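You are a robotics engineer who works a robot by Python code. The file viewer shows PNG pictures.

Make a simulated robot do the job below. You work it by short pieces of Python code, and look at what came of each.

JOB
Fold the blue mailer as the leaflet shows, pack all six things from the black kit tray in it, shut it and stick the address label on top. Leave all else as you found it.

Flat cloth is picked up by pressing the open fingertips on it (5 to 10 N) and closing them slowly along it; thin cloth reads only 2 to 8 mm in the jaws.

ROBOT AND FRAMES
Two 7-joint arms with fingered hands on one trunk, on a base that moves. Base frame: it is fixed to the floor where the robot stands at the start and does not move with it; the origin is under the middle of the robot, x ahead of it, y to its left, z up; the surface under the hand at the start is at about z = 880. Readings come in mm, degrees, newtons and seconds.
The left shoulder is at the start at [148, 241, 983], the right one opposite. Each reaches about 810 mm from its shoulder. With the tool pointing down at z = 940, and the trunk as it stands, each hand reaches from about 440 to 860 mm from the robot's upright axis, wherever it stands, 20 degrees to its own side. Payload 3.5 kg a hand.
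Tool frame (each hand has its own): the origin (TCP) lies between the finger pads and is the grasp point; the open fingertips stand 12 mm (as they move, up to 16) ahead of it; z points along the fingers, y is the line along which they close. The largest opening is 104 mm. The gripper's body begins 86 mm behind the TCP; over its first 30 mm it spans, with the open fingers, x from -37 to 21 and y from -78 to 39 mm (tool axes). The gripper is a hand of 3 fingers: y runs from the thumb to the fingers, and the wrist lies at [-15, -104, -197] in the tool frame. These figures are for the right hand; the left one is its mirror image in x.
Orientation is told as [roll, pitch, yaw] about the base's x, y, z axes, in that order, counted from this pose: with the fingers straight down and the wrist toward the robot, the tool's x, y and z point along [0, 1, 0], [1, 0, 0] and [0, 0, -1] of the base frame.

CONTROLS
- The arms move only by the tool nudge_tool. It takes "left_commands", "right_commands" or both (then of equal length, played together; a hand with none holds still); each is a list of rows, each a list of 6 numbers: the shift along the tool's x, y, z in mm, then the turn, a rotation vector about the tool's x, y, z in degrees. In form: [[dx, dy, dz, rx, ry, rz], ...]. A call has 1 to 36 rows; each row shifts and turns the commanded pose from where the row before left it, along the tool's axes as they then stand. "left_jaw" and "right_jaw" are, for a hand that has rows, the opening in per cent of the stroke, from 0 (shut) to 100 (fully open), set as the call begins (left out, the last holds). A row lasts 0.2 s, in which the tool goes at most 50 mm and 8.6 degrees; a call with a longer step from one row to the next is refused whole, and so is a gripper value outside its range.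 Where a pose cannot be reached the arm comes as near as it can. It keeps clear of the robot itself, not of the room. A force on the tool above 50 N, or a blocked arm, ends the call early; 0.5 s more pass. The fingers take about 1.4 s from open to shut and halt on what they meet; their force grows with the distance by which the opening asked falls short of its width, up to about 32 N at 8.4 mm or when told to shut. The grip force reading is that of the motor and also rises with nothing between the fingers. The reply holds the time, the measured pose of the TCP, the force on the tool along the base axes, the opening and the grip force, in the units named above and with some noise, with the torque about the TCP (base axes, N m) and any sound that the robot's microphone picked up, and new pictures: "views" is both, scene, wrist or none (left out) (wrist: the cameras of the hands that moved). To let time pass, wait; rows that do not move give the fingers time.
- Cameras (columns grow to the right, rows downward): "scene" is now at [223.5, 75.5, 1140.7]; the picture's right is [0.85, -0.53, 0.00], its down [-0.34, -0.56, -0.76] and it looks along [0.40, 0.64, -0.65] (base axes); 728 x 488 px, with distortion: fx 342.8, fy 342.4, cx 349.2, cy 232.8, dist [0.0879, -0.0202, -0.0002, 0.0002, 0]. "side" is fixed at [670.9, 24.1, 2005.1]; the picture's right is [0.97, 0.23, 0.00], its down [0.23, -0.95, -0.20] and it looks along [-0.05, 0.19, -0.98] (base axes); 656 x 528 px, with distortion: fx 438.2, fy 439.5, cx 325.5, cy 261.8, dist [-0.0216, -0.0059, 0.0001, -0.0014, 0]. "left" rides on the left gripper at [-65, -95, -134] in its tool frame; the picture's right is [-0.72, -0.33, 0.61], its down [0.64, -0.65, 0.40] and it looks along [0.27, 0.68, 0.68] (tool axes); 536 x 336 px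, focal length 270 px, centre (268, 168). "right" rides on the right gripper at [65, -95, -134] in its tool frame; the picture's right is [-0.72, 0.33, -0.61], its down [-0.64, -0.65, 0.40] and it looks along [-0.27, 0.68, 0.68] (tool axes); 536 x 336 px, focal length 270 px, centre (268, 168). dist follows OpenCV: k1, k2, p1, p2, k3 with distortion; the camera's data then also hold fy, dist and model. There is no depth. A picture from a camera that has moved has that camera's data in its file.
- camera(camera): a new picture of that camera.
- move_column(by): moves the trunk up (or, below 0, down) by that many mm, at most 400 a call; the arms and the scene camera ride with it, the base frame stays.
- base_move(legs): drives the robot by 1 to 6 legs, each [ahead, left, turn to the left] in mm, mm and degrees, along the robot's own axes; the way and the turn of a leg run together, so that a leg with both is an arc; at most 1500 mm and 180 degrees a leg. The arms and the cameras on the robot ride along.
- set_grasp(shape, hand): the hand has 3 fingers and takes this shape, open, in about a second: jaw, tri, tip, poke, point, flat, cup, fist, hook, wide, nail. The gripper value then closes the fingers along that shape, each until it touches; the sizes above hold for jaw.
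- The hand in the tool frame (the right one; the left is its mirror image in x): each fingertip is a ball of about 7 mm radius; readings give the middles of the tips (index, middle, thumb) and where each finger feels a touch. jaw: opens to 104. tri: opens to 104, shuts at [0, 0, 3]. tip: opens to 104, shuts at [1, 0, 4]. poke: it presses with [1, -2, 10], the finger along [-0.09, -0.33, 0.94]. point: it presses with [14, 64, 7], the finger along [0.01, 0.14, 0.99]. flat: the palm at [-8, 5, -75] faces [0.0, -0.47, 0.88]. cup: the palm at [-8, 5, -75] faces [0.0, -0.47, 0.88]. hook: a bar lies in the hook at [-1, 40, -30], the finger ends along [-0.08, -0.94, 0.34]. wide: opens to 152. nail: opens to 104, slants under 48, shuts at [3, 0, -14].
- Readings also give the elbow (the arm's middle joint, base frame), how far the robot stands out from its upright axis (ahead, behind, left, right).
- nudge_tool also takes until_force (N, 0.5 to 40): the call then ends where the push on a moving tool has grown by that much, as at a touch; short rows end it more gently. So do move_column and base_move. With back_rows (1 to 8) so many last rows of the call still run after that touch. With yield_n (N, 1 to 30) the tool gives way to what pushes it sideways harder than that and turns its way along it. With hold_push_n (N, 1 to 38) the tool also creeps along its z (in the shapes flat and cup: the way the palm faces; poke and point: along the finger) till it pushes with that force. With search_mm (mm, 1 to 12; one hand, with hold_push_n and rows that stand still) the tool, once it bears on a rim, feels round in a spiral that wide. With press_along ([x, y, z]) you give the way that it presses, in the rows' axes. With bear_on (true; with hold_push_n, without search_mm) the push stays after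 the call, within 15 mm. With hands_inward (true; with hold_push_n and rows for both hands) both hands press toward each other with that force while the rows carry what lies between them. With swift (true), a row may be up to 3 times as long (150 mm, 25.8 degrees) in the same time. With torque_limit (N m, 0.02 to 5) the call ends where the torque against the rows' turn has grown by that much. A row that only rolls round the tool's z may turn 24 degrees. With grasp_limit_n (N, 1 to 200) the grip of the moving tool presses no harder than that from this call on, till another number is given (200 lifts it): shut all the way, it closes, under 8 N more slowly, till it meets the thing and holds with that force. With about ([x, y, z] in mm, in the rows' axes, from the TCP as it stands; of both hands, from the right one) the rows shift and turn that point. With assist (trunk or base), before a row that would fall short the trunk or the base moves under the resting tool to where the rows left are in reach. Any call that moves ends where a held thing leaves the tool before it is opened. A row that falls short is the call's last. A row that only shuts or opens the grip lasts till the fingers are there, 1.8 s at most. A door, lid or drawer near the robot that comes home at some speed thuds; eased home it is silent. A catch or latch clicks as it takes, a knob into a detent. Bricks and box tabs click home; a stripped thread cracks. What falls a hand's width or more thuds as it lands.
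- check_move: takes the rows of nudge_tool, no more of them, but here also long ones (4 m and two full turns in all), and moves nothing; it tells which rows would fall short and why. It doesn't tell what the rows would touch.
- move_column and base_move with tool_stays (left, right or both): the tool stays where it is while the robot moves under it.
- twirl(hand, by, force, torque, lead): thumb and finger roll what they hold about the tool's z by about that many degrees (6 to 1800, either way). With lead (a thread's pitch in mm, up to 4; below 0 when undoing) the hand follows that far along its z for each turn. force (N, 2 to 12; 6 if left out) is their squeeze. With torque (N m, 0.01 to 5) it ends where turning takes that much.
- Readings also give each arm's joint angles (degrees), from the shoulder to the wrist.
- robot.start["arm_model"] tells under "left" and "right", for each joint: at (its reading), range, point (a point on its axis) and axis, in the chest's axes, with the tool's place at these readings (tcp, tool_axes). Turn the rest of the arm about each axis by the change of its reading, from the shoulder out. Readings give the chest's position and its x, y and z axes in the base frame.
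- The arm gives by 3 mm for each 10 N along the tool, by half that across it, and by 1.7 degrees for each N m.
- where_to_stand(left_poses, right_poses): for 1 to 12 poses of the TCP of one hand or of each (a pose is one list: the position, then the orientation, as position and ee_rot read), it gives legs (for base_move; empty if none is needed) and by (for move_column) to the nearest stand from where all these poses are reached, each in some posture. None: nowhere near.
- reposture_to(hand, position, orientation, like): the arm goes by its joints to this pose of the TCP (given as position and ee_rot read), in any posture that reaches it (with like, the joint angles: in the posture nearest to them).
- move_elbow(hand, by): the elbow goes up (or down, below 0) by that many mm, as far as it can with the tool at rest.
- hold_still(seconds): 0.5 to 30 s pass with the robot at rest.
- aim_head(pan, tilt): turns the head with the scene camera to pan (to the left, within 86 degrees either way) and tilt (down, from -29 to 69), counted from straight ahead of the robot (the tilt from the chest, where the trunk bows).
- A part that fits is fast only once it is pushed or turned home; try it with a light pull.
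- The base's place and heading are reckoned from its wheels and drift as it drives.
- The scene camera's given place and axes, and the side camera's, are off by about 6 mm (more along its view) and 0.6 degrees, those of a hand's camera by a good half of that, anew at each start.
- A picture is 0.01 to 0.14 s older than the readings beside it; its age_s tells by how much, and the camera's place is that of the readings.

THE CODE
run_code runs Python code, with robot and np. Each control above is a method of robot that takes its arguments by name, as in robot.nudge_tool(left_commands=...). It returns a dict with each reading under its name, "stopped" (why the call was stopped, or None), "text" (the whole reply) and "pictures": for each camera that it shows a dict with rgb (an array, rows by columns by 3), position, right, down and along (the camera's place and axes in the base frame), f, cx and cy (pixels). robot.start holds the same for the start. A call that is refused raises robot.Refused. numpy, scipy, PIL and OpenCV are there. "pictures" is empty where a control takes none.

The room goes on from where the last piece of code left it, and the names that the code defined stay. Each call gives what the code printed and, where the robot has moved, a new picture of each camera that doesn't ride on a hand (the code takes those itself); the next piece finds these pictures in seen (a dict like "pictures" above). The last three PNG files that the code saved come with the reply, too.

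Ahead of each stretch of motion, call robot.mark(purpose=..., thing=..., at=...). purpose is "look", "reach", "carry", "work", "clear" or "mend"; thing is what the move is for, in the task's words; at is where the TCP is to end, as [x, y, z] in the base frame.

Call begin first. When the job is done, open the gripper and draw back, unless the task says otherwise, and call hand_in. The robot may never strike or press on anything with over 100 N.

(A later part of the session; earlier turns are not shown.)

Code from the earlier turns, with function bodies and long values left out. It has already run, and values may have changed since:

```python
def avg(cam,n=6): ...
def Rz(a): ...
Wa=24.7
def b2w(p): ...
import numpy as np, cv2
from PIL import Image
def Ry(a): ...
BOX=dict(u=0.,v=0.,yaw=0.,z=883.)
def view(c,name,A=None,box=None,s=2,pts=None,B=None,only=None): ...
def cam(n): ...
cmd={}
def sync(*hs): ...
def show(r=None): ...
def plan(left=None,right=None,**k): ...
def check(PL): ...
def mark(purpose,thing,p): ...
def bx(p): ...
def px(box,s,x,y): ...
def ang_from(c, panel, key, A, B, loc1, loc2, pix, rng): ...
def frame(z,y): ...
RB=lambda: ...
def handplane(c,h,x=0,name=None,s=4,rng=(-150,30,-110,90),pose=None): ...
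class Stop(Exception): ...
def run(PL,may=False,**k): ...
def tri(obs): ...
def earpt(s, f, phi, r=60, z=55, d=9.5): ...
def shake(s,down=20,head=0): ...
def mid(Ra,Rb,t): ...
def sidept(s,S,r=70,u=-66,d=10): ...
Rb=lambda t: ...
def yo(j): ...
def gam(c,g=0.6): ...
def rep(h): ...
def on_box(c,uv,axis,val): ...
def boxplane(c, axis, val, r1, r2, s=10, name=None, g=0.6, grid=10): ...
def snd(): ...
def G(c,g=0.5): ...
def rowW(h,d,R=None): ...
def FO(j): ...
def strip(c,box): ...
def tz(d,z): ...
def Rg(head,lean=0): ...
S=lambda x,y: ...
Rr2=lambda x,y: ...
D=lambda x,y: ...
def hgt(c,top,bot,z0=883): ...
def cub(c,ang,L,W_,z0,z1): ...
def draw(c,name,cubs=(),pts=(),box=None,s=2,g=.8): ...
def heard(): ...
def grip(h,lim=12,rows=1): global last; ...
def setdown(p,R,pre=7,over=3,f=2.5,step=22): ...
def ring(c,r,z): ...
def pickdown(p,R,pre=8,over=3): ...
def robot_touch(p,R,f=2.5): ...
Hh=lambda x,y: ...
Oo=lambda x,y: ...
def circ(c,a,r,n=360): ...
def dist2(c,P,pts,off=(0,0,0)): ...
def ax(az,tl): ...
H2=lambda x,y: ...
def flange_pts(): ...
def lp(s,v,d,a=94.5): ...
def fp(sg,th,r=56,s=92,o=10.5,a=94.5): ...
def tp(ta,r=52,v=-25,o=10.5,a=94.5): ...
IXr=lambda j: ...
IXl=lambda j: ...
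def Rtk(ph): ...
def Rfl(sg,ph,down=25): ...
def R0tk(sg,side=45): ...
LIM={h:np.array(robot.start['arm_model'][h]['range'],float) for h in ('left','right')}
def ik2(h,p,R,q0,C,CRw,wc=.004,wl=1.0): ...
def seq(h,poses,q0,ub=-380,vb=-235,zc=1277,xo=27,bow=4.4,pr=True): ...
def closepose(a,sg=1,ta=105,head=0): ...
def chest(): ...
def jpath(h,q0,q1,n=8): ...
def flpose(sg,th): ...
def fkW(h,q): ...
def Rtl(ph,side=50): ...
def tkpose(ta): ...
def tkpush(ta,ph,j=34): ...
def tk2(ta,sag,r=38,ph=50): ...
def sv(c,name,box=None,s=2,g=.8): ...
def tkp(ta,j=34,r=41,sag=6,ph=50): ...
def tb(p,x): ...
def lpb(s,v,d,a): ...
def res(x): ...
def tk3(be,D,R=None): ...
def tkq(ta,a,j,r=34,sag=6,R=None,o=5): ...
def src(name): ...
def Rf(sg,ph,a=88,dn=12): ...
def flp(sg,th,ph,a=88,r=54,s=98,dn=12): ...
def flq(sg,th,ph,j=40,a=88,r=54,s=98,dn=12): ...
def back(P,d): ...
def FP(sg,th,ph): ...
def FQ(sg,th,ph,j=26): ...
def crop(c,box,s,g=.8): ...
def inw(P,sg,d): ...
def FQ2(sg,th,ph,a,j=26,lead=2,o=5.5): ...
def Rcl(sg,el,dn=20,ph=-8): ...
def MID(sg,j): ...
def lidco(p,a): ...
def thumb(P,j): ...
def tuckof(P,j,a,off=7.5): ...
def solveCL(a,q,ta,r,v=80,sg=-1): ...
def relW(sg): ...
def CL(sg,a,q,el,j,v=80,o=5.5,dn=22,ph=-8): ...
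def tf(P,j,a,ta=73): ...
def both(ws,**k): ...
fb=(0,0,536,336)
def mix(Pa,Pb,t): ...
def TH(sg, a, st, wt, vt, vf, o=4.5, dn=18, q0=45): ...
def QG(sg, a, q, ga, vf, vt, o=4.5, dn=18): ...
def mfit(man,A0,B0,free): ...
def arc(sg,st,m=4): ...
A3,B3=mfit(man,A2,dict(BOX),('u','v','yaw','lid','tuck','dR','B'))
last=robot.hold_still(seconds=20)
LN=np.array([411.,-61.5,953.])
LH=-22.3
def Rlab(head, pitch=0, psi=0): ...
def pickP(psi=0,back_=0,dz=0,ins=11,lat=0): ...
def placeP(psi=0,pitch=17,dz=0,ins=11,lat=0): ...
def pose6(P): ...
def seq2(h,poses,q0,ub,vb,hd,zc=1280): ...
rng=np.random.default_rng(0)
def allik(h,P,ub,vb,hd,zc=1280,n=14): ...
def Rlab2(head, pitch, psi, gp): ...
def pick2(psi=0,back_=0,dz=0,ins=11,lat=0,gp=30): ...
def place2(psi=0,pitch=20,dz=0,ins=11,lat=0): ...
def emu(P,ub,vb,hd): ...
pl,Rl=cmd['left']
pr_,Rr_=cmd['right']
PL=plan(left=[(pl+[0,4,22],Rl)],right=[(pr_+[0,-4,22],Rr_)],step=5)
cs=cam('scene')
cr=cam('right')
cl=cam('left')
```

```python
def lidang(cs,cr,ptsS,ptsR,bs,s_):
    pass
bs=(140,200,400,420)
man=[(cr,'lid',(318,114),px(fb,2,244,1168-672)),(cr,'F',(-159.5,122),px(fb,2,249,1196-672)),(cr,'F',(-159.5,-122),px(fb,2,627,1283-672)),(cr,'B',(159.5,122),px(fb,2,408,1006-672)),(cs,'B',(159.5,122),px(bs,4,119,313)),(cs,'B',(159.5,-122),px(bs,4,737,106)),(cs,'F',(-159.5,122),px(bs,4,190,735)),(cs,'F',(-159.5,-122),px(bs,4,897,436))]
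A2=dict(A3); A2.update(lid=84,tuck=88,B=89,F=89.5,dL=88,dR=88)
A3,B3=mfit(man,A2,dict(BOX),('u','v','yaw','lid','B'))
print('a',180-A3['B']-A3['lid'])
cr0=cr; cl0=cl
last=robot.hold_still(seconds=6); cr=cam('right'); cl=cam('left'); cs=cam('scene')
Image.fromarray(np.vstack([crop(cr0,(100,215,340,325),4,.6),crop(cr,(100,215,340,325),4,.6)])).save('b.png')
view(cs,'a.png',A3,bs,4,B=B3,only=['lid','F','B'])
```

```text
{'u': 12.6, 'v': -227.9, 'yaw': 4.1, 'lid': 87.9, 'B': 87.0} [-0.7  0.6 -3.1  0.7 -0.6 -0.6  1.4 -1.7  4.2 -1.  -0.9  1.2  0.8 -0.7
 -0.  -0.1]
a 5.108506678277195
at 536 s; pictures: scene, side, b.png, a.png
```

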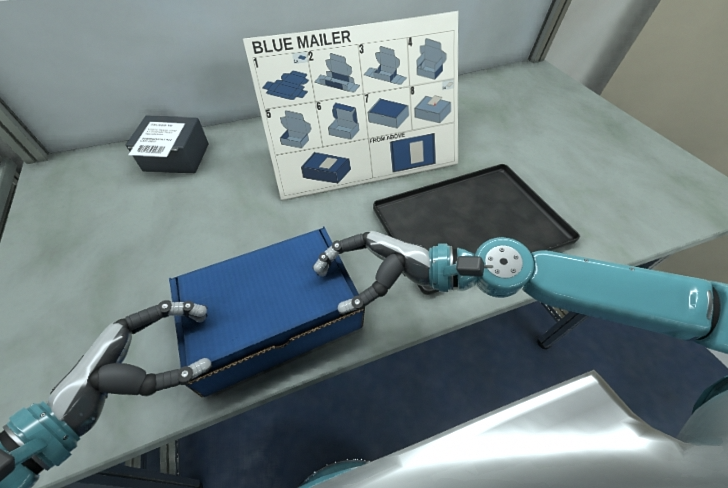

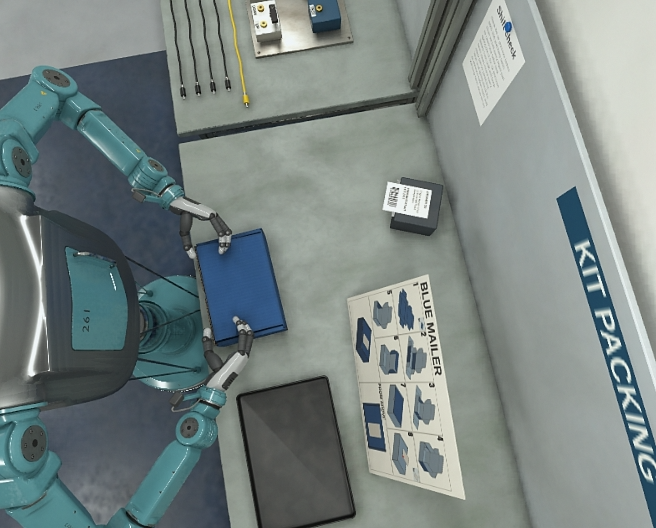

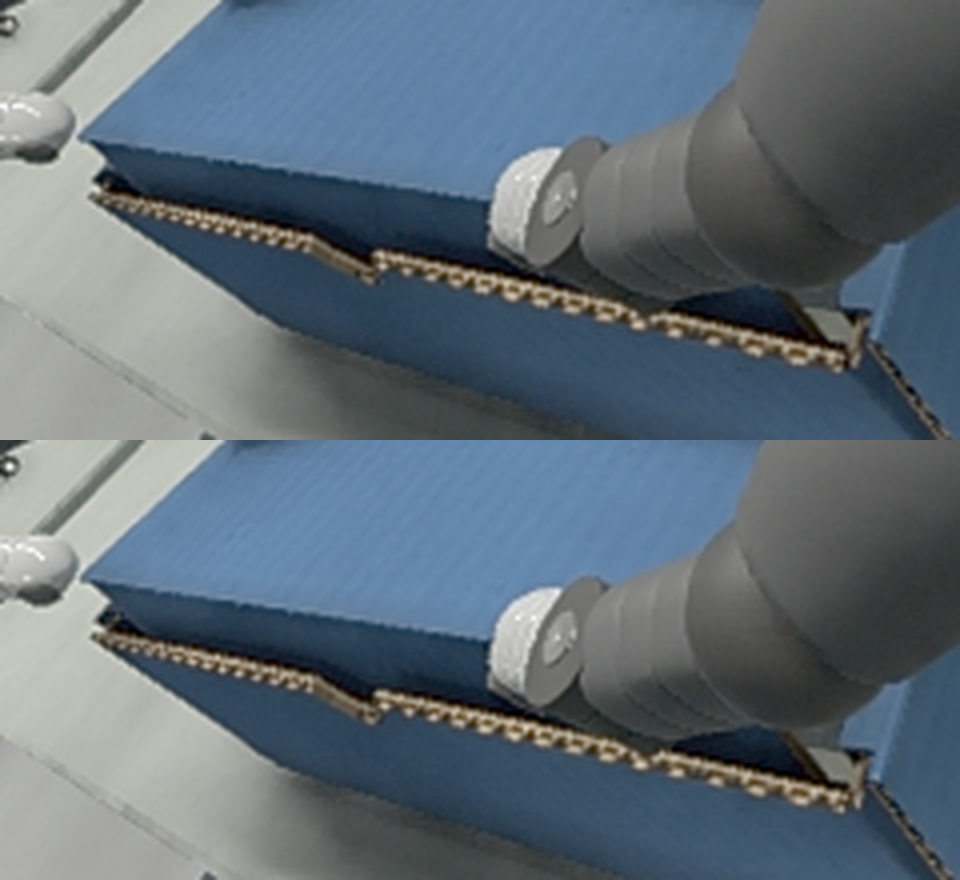

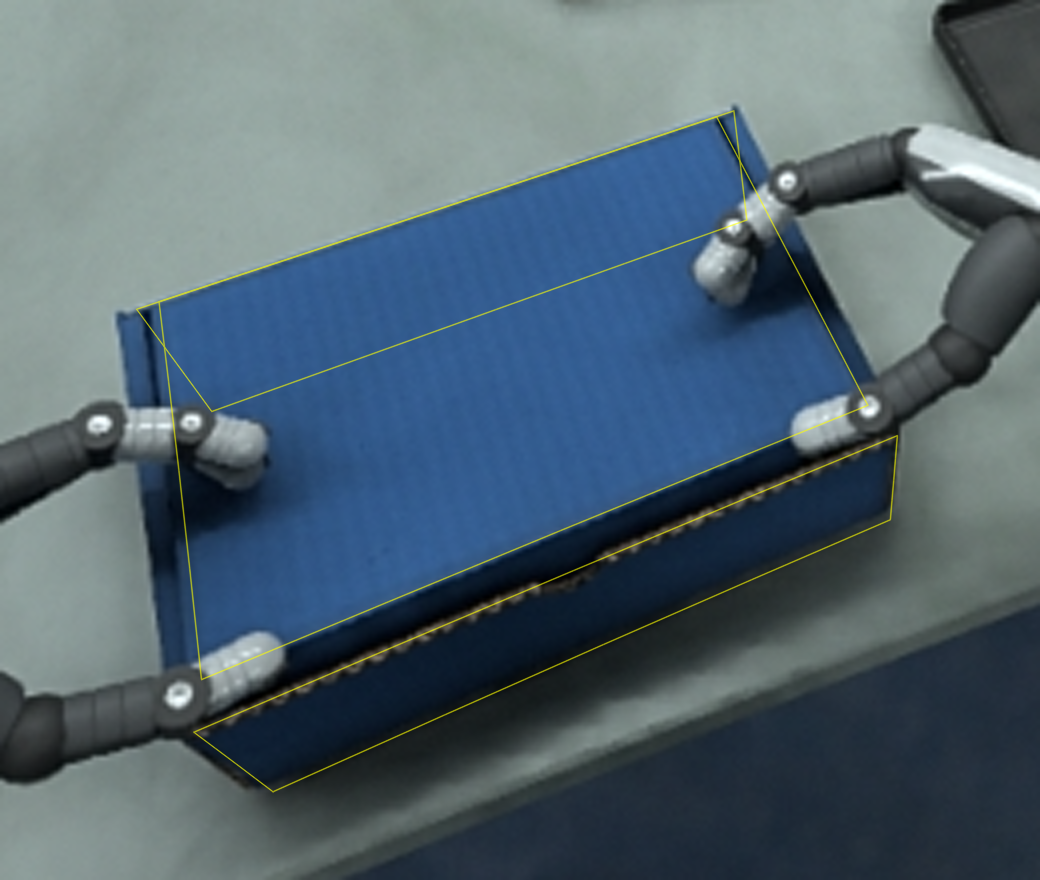

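```python
pl,Rl=cmd['left']; pr_,Rr_=cmd['right']; ub_=RB()@np.array([1.,0,0])
PLd=pl+[0,-4,-25.]; PRd=pr_+[0,4,-24.]
P1=plan(left=[(PLd,Rl)],right=[(PRd,Rr_)],step=5)
mark('work','lid of the mailer: press it shut so that it stays',PRd+ub_*9)
r=run(P1)
cd0=avg('side',3); cs0=avg('scene',3)
r=run(plan(left=[(PLd+ub_*9,Rl)],right=[(PRd+ub_*9,Rr_)],step=3))
cd1=avg('side',3); cs1=avg('scene',3)
for i in range(2):
    last=robot.hold_still(seconds=30); print(last['left_mean force'],last['right_mean force'])
Image.fromarray(np.vstack([crop(cs0,(150,215,390,405),3),crop(cs1,(150,215,390,405),3)])).save('a.png')
Image.fromarray(np.hstack([crop(cd0,(185,215,300,360),5),crop(cd1,(185,215,300,360),5)])).save('b.png')
```

```text
t 537.6 stopped: None
  l [ -44.4 -140.8  973.5] rpy [-72.1  -1.6  -0.2] F [0.4 3.3 7.1] w 54.0 g 0.0 q [1, 57, -43, 123, 12, -1, 102] tips [[-11, -147, 979], [-11, -141, 964], [-80, -144, 971]]
  r [ -29.7 -316.1  973.8] rpy [72.2 -1.2  9.8] F [-0.3 -0.3  3.7] w 55.4 g 0.0 q [5, 53, -39, 117, 114, -16, 1] tips [[2, -304, 979], [4, -309, 964], [-67, -319, 972]]
  > left_touch: [-, [14.5, 33.1, 10.8], -]
  > right_touch: [-, [-15.7, 33.2, 10.6], -]
  > left joints allow a turn about the tool's z of: [360.0, -190.0]
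  > right joints allow a turn about the tool's z of: [0.0, -180.0]
t 538.8 stopped: None
  l [ -36.5 -141.5  974.4] rpy [-72.3  -1.7  -0.5] F [-3.2 -0.2  5.7] w 53.2 g 0.1 q [4, 58, -45, 122, 13, 0, 103] tips [[-3, -148, 980], [-3, -142, 963], [-72, -144, 972]]
  r [ -23.2 -314.7  975.2] rpy [72.3 -1.3  9.9] F [-2.4 -0.2  5.1] w 54.5 g 0.1 q [7, 52, -39, 115, 113, -17, 2] tips [[9, -303, 980], [9, -310, 965], [-60, -318, 974]]
  > left_touch: [-, [14.4, 31.8, 10.7], -]
  > right_touch: [-, [-14.7, 30.9, 10.1], -]
  > left joints allow a turn about the tool's z of: [360.0, -190.0]
  > right joints allow a turn about the tool's z of: [0.0, -180.0]
[-0.54, -0.09, 6.11] [-0.68, -0.2, 4.92]
[-0.33, 0.04, 6.03] [-0.52, -0.11, 4.8]
at 599 s; pictures: scene, side, a.png, b.png
```

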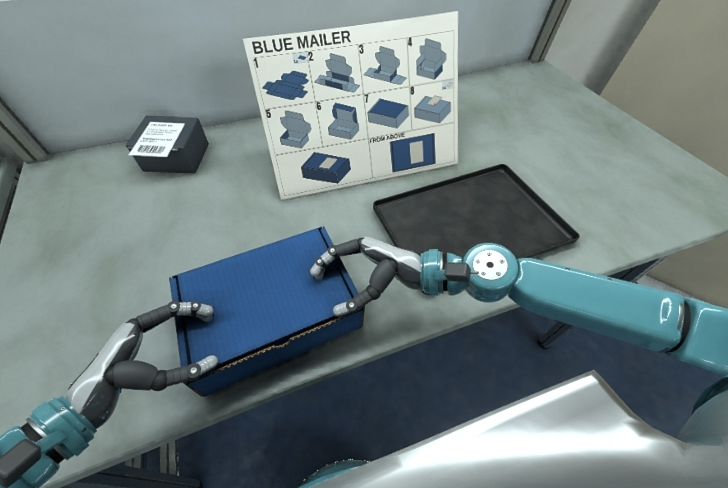

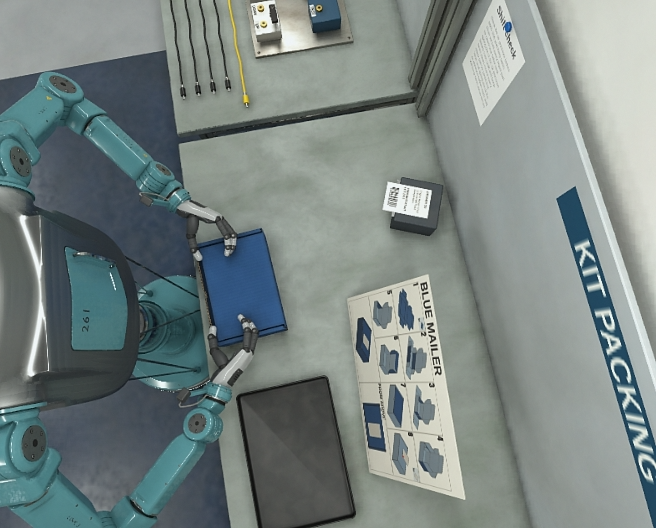

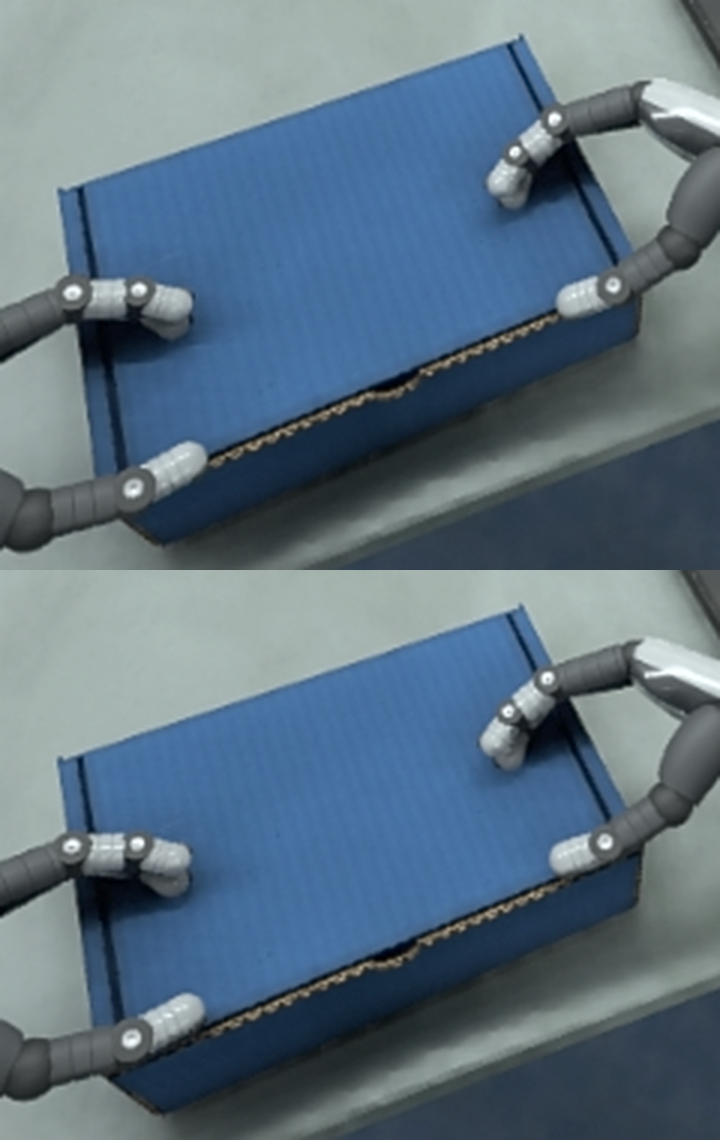

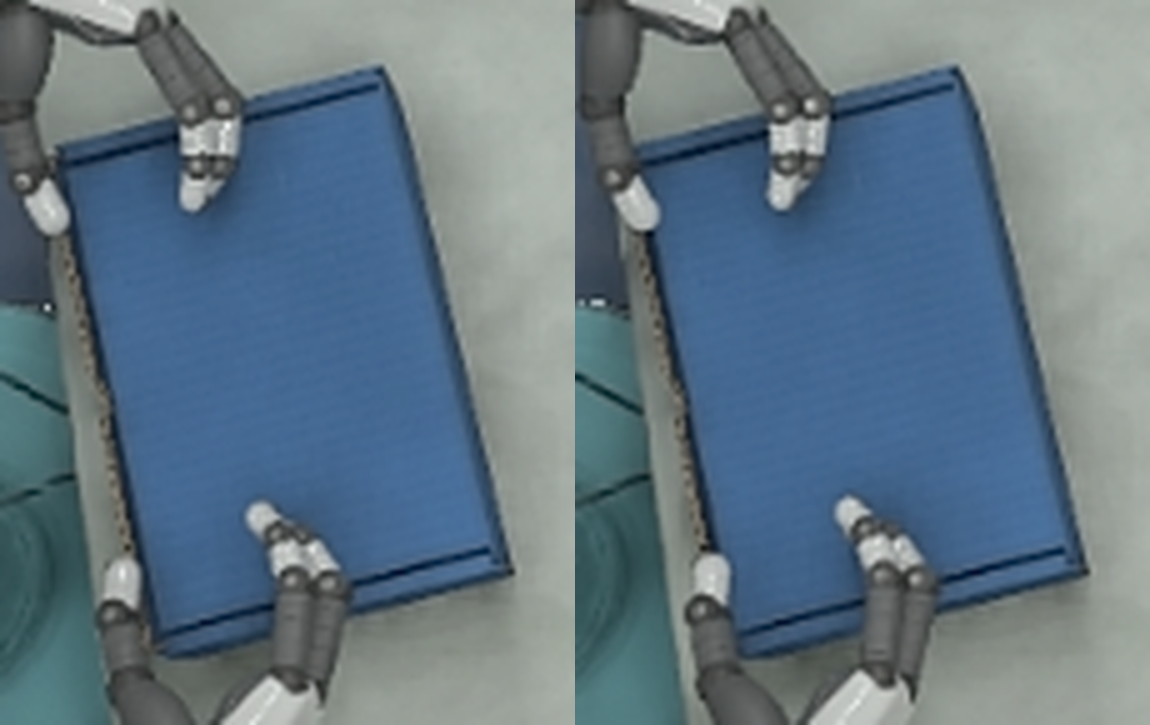

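```python
pl,Rl=cmd['left']; pr_,Rr_=cmd['right']
PL=plan(left=[(pl+[0,4,25],Rl)],right=[(pr_+[0,-4,24],Rr_)],step=4)
mark('clear','lid of the mailer',pr_+[0,-4,24])
r=run(PL); print(heard())
cr1=cam('right'); last=robot.hold_still(seconds=5); cr=avg('right',2); cs=avg('scene',2); cl=cam('left')
Image.fromarray(np.vstack([crop(cr0,(100,215,340,325),4,.6),crop(cr1,(100,215,340,325),4,.6),crop(cr,(100,215,340,325),4,.6)])).save('b.png')
sv(cs,'a.png',box=(140,200,400,420),s=4)
```

```text
t 601.5 stopped: None
  l [ -34.2 -137.1  996.7] rpy [-72.   -1.1  -0.2] F [ 0.  -0.9  0.4] w 54.0 g 0.1 q [5, 60, -44, 126, 15, -3, 104] tips [[0, -143, 1002], [0, -138, 986], [-70, -140, 995]]
  r [ -20.8 -320.1  997.6] rpy [72.3 -1.   9.8] F [-0.3  0.3 -0.9] w 55.5 g 0.0 q [10, 56, -42, 119, 111, -14, 9] tips [[11, -308, 1002], [14, -314, 986], [-58, -323, 996]]
  > left joints allow a turn about the tool's z of: [360.0, -190.0]
  > right joints allow a turn about the tool's z of: [0.0, -180.0]
[]
at 606 s; pictures: scene, side, b.png, a.png
```

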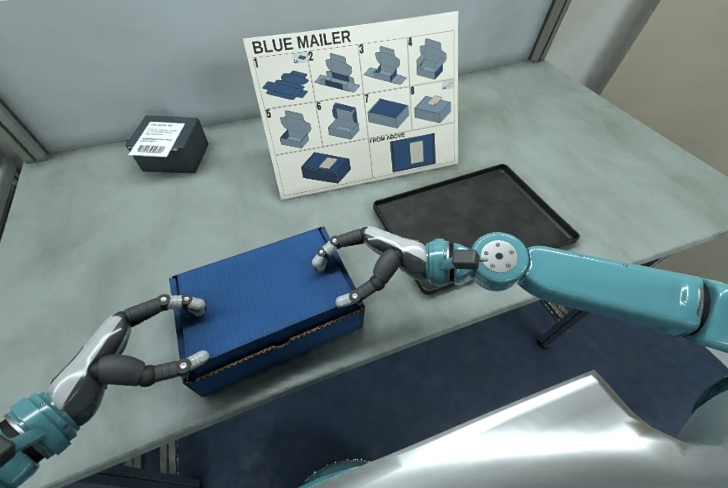

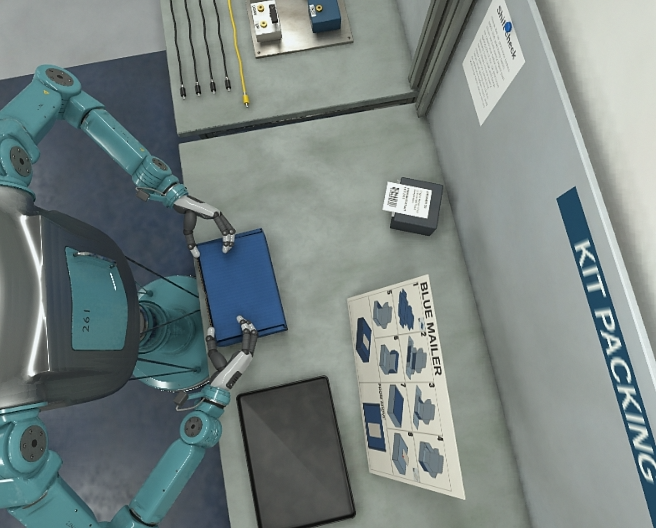

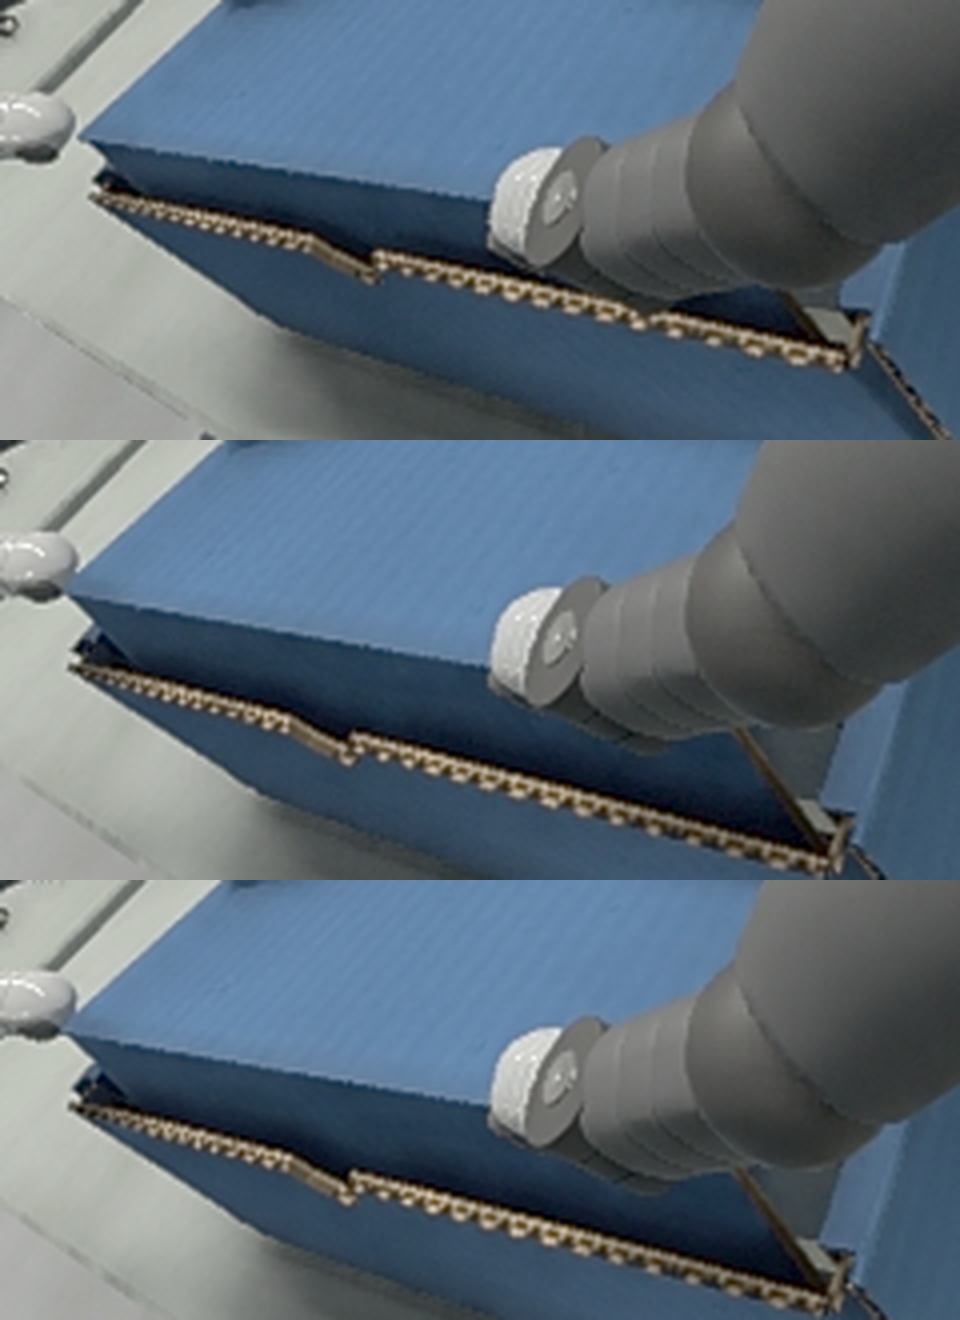

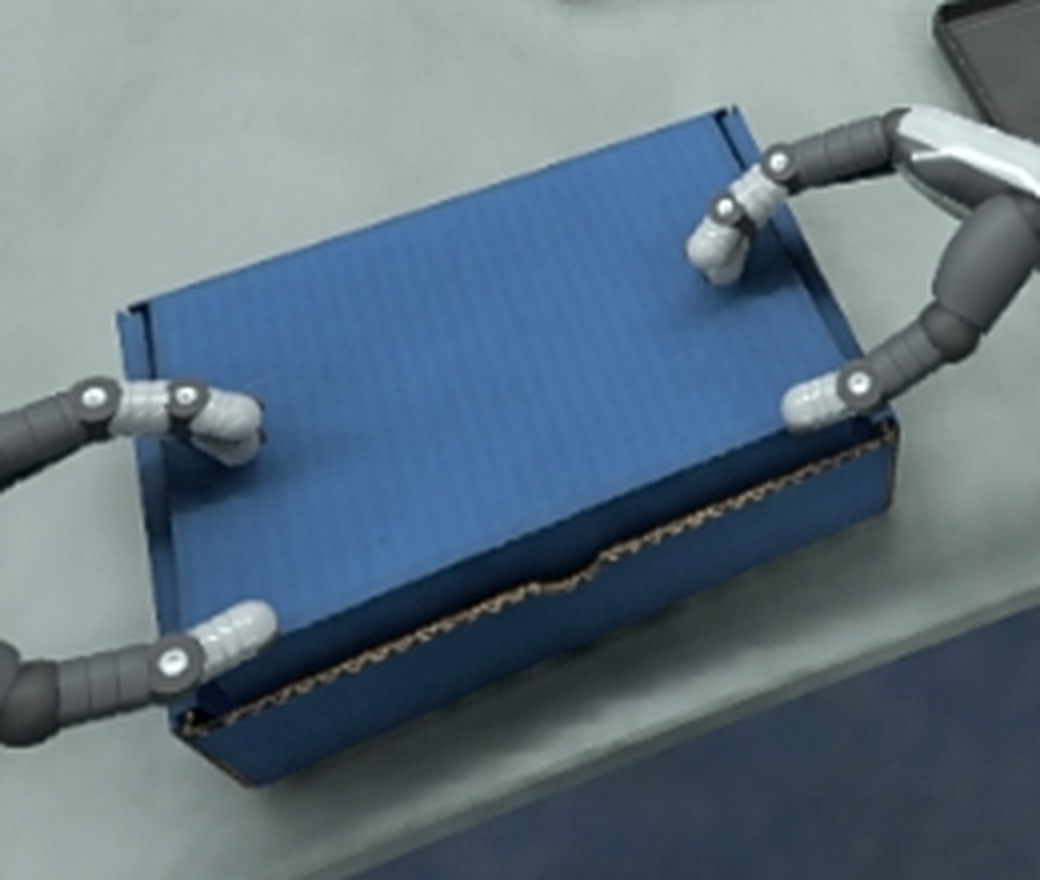

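```python
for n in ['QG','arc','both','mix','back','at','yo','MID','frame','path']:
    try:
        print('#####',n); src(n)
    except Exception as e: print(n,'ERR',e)
cs=avg('scene'); cd=avg('side'); cl=avg('left'); cr=avg('right')
sv(cs,'a.png',s=2); sv(cd,'b.png',s=2)
im=np.hstack([G(cl,.8),G(cr,.8)]); Image.fromarray(im).resize((1608,504),Image.LANCZOS).save('c.png')
show()
```

```text
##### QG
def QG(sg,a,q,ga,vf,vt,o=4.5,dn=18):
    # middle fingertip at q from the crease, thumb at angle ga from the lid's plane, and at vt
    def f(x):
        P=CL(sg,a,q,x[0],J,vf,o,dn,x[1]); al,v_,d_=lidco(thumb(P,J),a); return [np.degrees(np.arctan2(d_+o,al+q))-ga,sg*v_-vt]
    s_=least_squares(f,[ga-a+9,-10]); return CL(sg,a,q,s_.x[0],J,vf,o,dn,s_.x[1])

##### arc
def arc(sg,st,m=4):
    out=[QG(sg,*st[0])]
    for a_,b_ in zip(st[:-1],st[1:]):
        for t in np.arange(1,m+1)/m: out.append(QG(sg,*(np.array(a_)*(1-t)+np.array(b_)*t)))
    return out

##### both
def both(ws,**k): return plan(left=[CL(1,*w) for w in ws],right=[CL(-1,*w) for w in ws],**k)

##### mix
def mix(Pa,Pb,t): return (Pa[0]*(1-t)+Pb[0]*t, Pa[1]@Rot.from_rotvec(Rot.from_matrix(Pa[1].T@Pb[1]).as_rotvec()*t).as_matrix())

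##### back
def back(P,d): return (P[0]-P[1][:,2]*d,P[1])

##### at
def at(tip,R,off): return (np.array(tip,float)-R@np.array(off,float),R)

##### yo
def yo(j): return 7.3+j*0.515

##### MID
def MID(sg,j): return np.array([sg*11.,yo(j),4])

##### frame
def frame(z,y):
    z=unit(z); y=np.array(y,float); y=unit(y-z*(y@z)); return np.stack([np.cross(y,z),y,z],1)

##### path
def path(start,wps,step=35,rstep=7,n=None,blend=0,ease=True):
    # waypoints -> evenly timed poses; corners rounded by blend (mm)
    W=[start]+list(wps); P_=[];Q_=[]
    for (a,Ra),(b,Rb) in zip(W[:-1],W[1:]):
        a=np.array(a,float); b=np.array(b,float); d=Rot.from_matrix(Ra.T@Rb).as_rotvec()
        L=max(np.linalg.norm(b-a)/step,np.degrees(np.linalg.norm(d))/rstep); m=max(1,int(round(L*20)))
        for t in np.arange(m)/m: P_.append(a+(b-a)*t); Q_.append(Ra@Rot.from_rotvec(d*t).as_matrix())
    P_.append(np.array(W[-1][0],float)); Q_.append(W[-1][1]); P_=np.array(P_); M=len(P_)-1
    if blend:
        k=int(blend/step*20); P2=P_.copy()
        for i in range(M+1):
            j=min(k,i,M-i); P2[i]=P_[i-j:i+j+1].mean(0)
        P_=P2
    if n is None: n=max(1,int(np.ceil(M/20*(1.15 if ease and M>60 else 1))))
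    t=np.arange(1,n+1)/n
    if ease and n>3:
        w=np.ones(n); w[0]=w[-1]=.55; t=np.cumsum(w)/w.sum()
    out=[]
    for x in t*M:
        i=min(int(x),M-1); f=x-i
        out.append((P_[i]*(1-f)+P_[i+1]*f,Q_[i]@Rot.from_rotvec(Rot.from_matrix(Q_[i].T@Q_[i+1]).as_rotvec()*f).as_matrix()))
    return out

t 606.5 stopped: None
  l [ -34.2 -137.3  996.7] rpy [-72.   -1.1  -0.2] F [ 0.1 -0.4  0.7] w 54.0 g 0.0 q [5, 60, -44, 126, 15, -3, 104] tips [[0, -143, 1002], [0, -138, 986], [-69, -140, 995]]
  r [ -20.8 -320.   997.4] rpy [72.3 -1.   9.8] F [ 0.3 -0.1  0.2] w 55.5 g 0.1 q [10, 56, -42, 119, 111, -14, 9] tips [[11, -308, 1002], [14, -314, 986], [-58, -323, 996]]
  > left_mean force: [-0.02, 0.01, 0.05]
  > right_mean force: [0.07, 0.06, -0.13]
at 606 s; pictures: a.png, b.png, c.png
```

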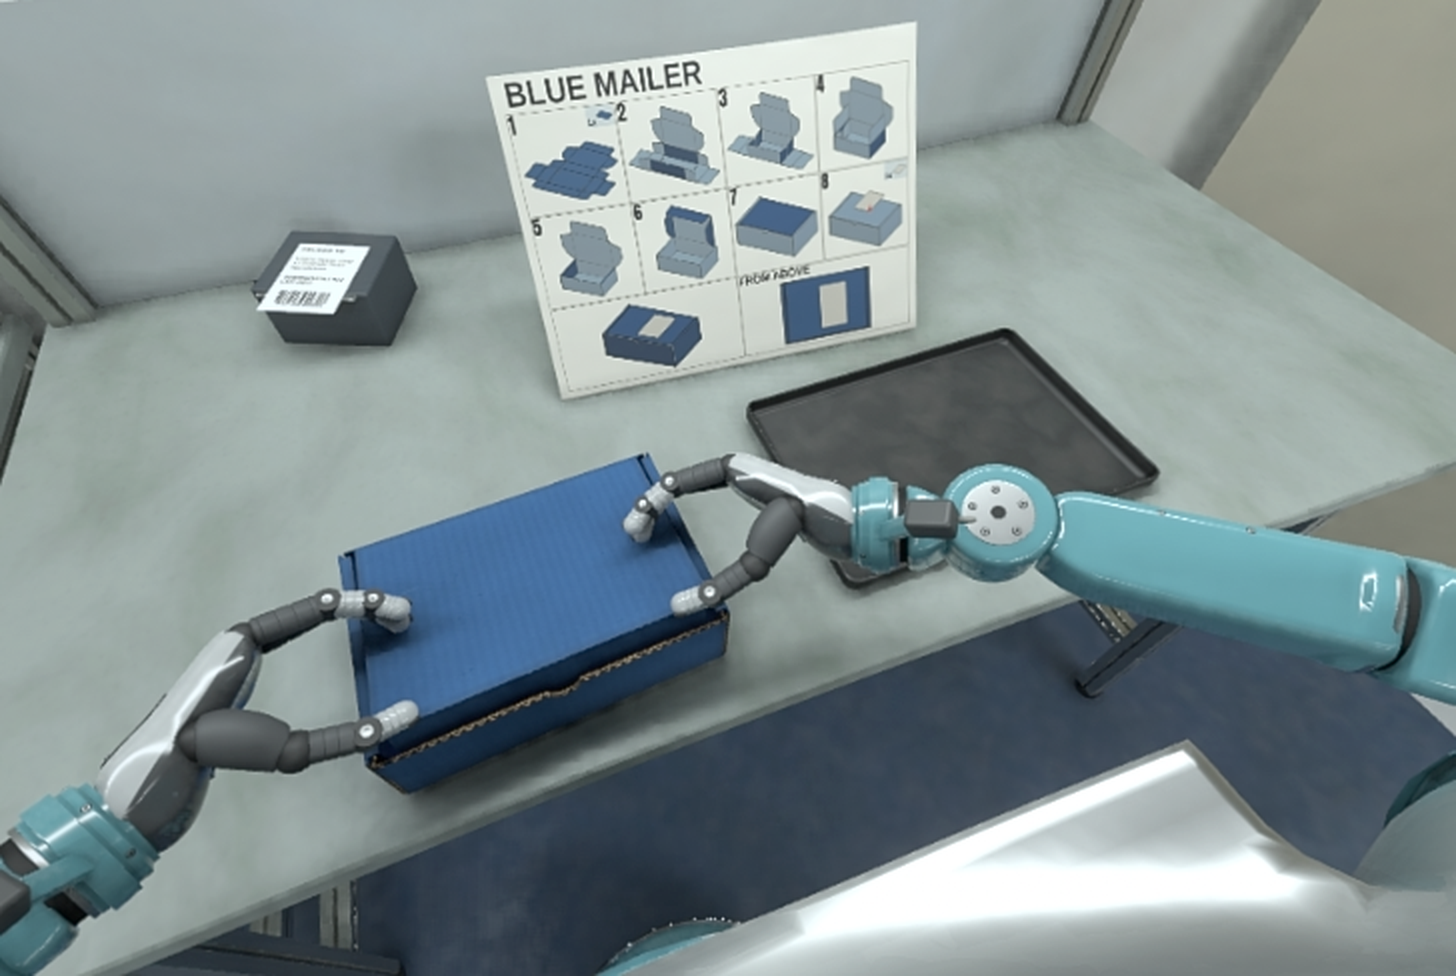

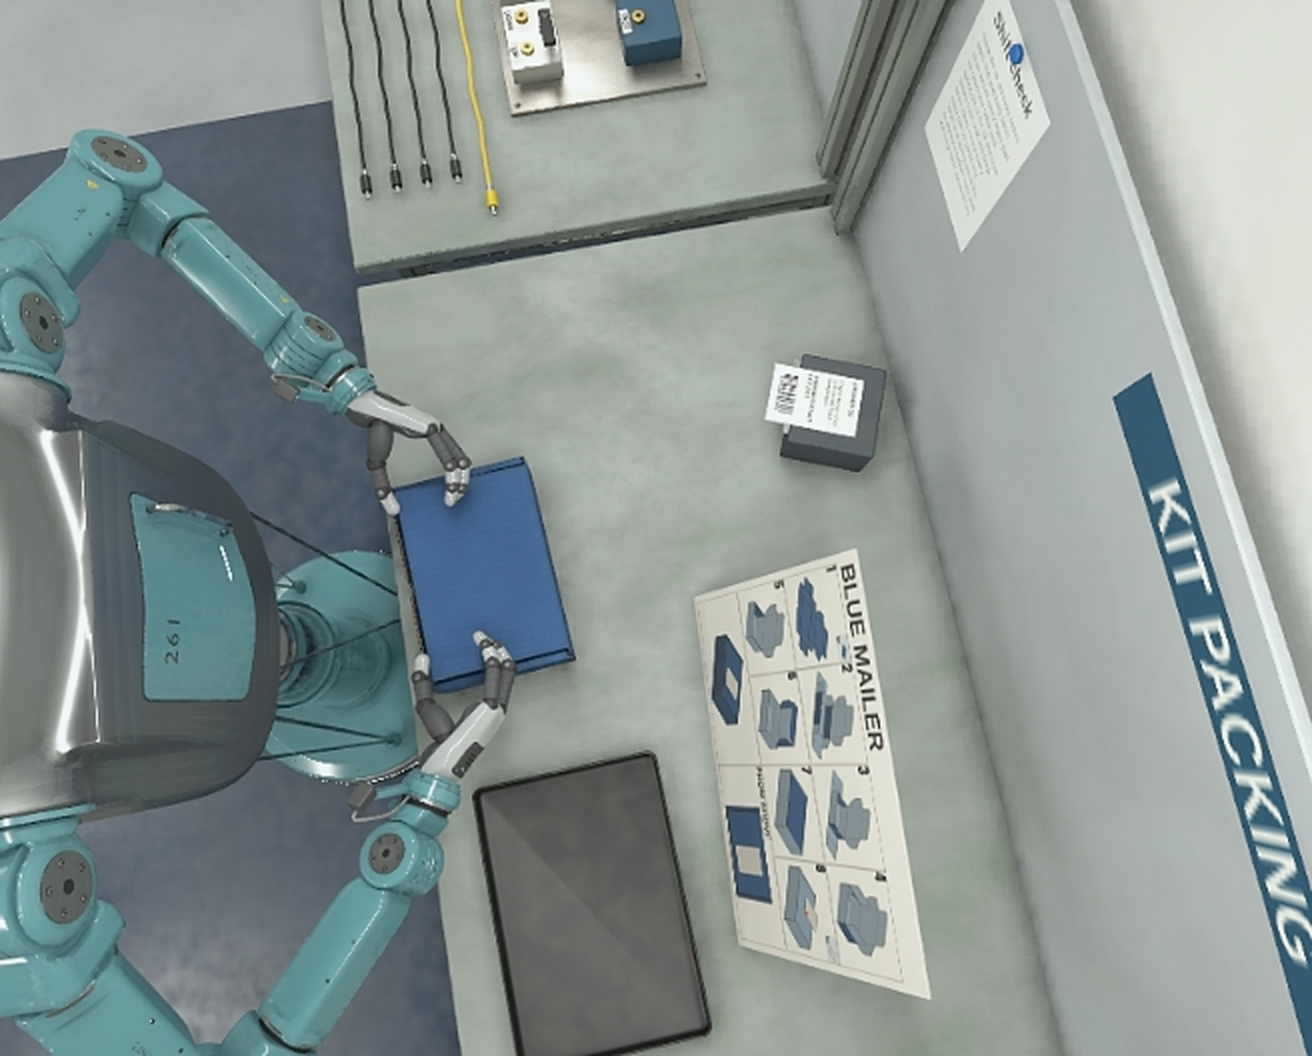

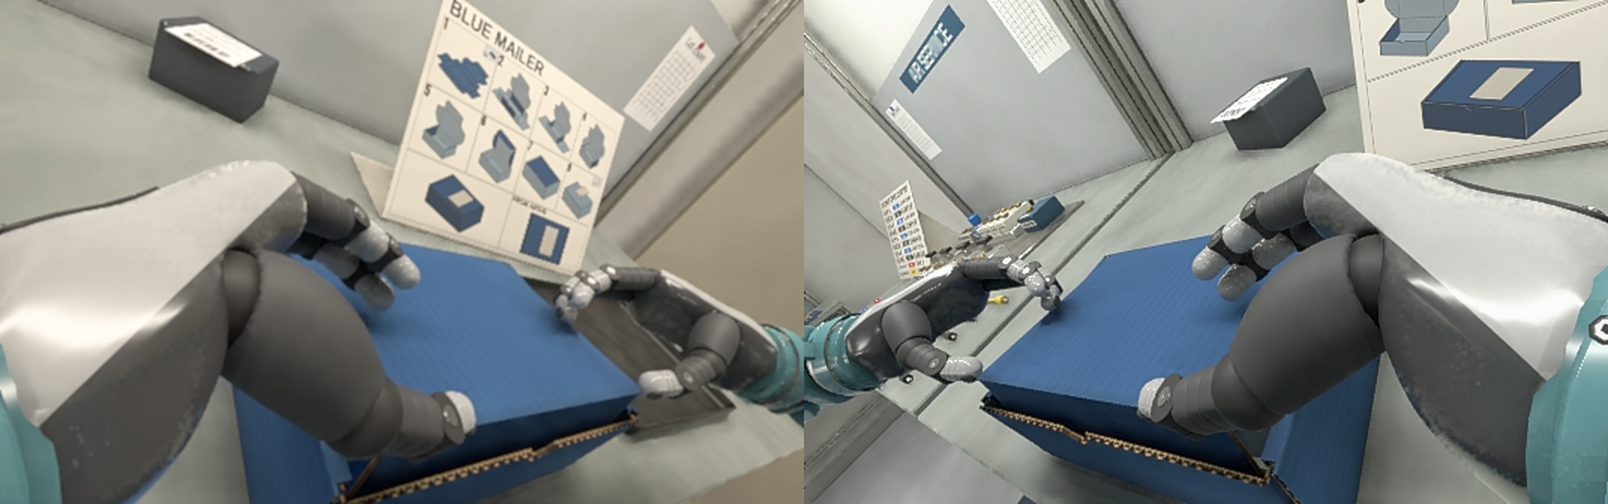

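```python
cs=avg('scene',10); cl=avg('left',10); cr=avg('right',10)
sv(cs,'a.png',(150,210,390,410),6,.6)
sv(cl,'b.png',(130,150,470,336),4.5,.6)
sv(cr,'c.png',(80,150,440,336),4.5,.6)
```

```text
at 606 s; pictures: a.png, b.png, c.png
```

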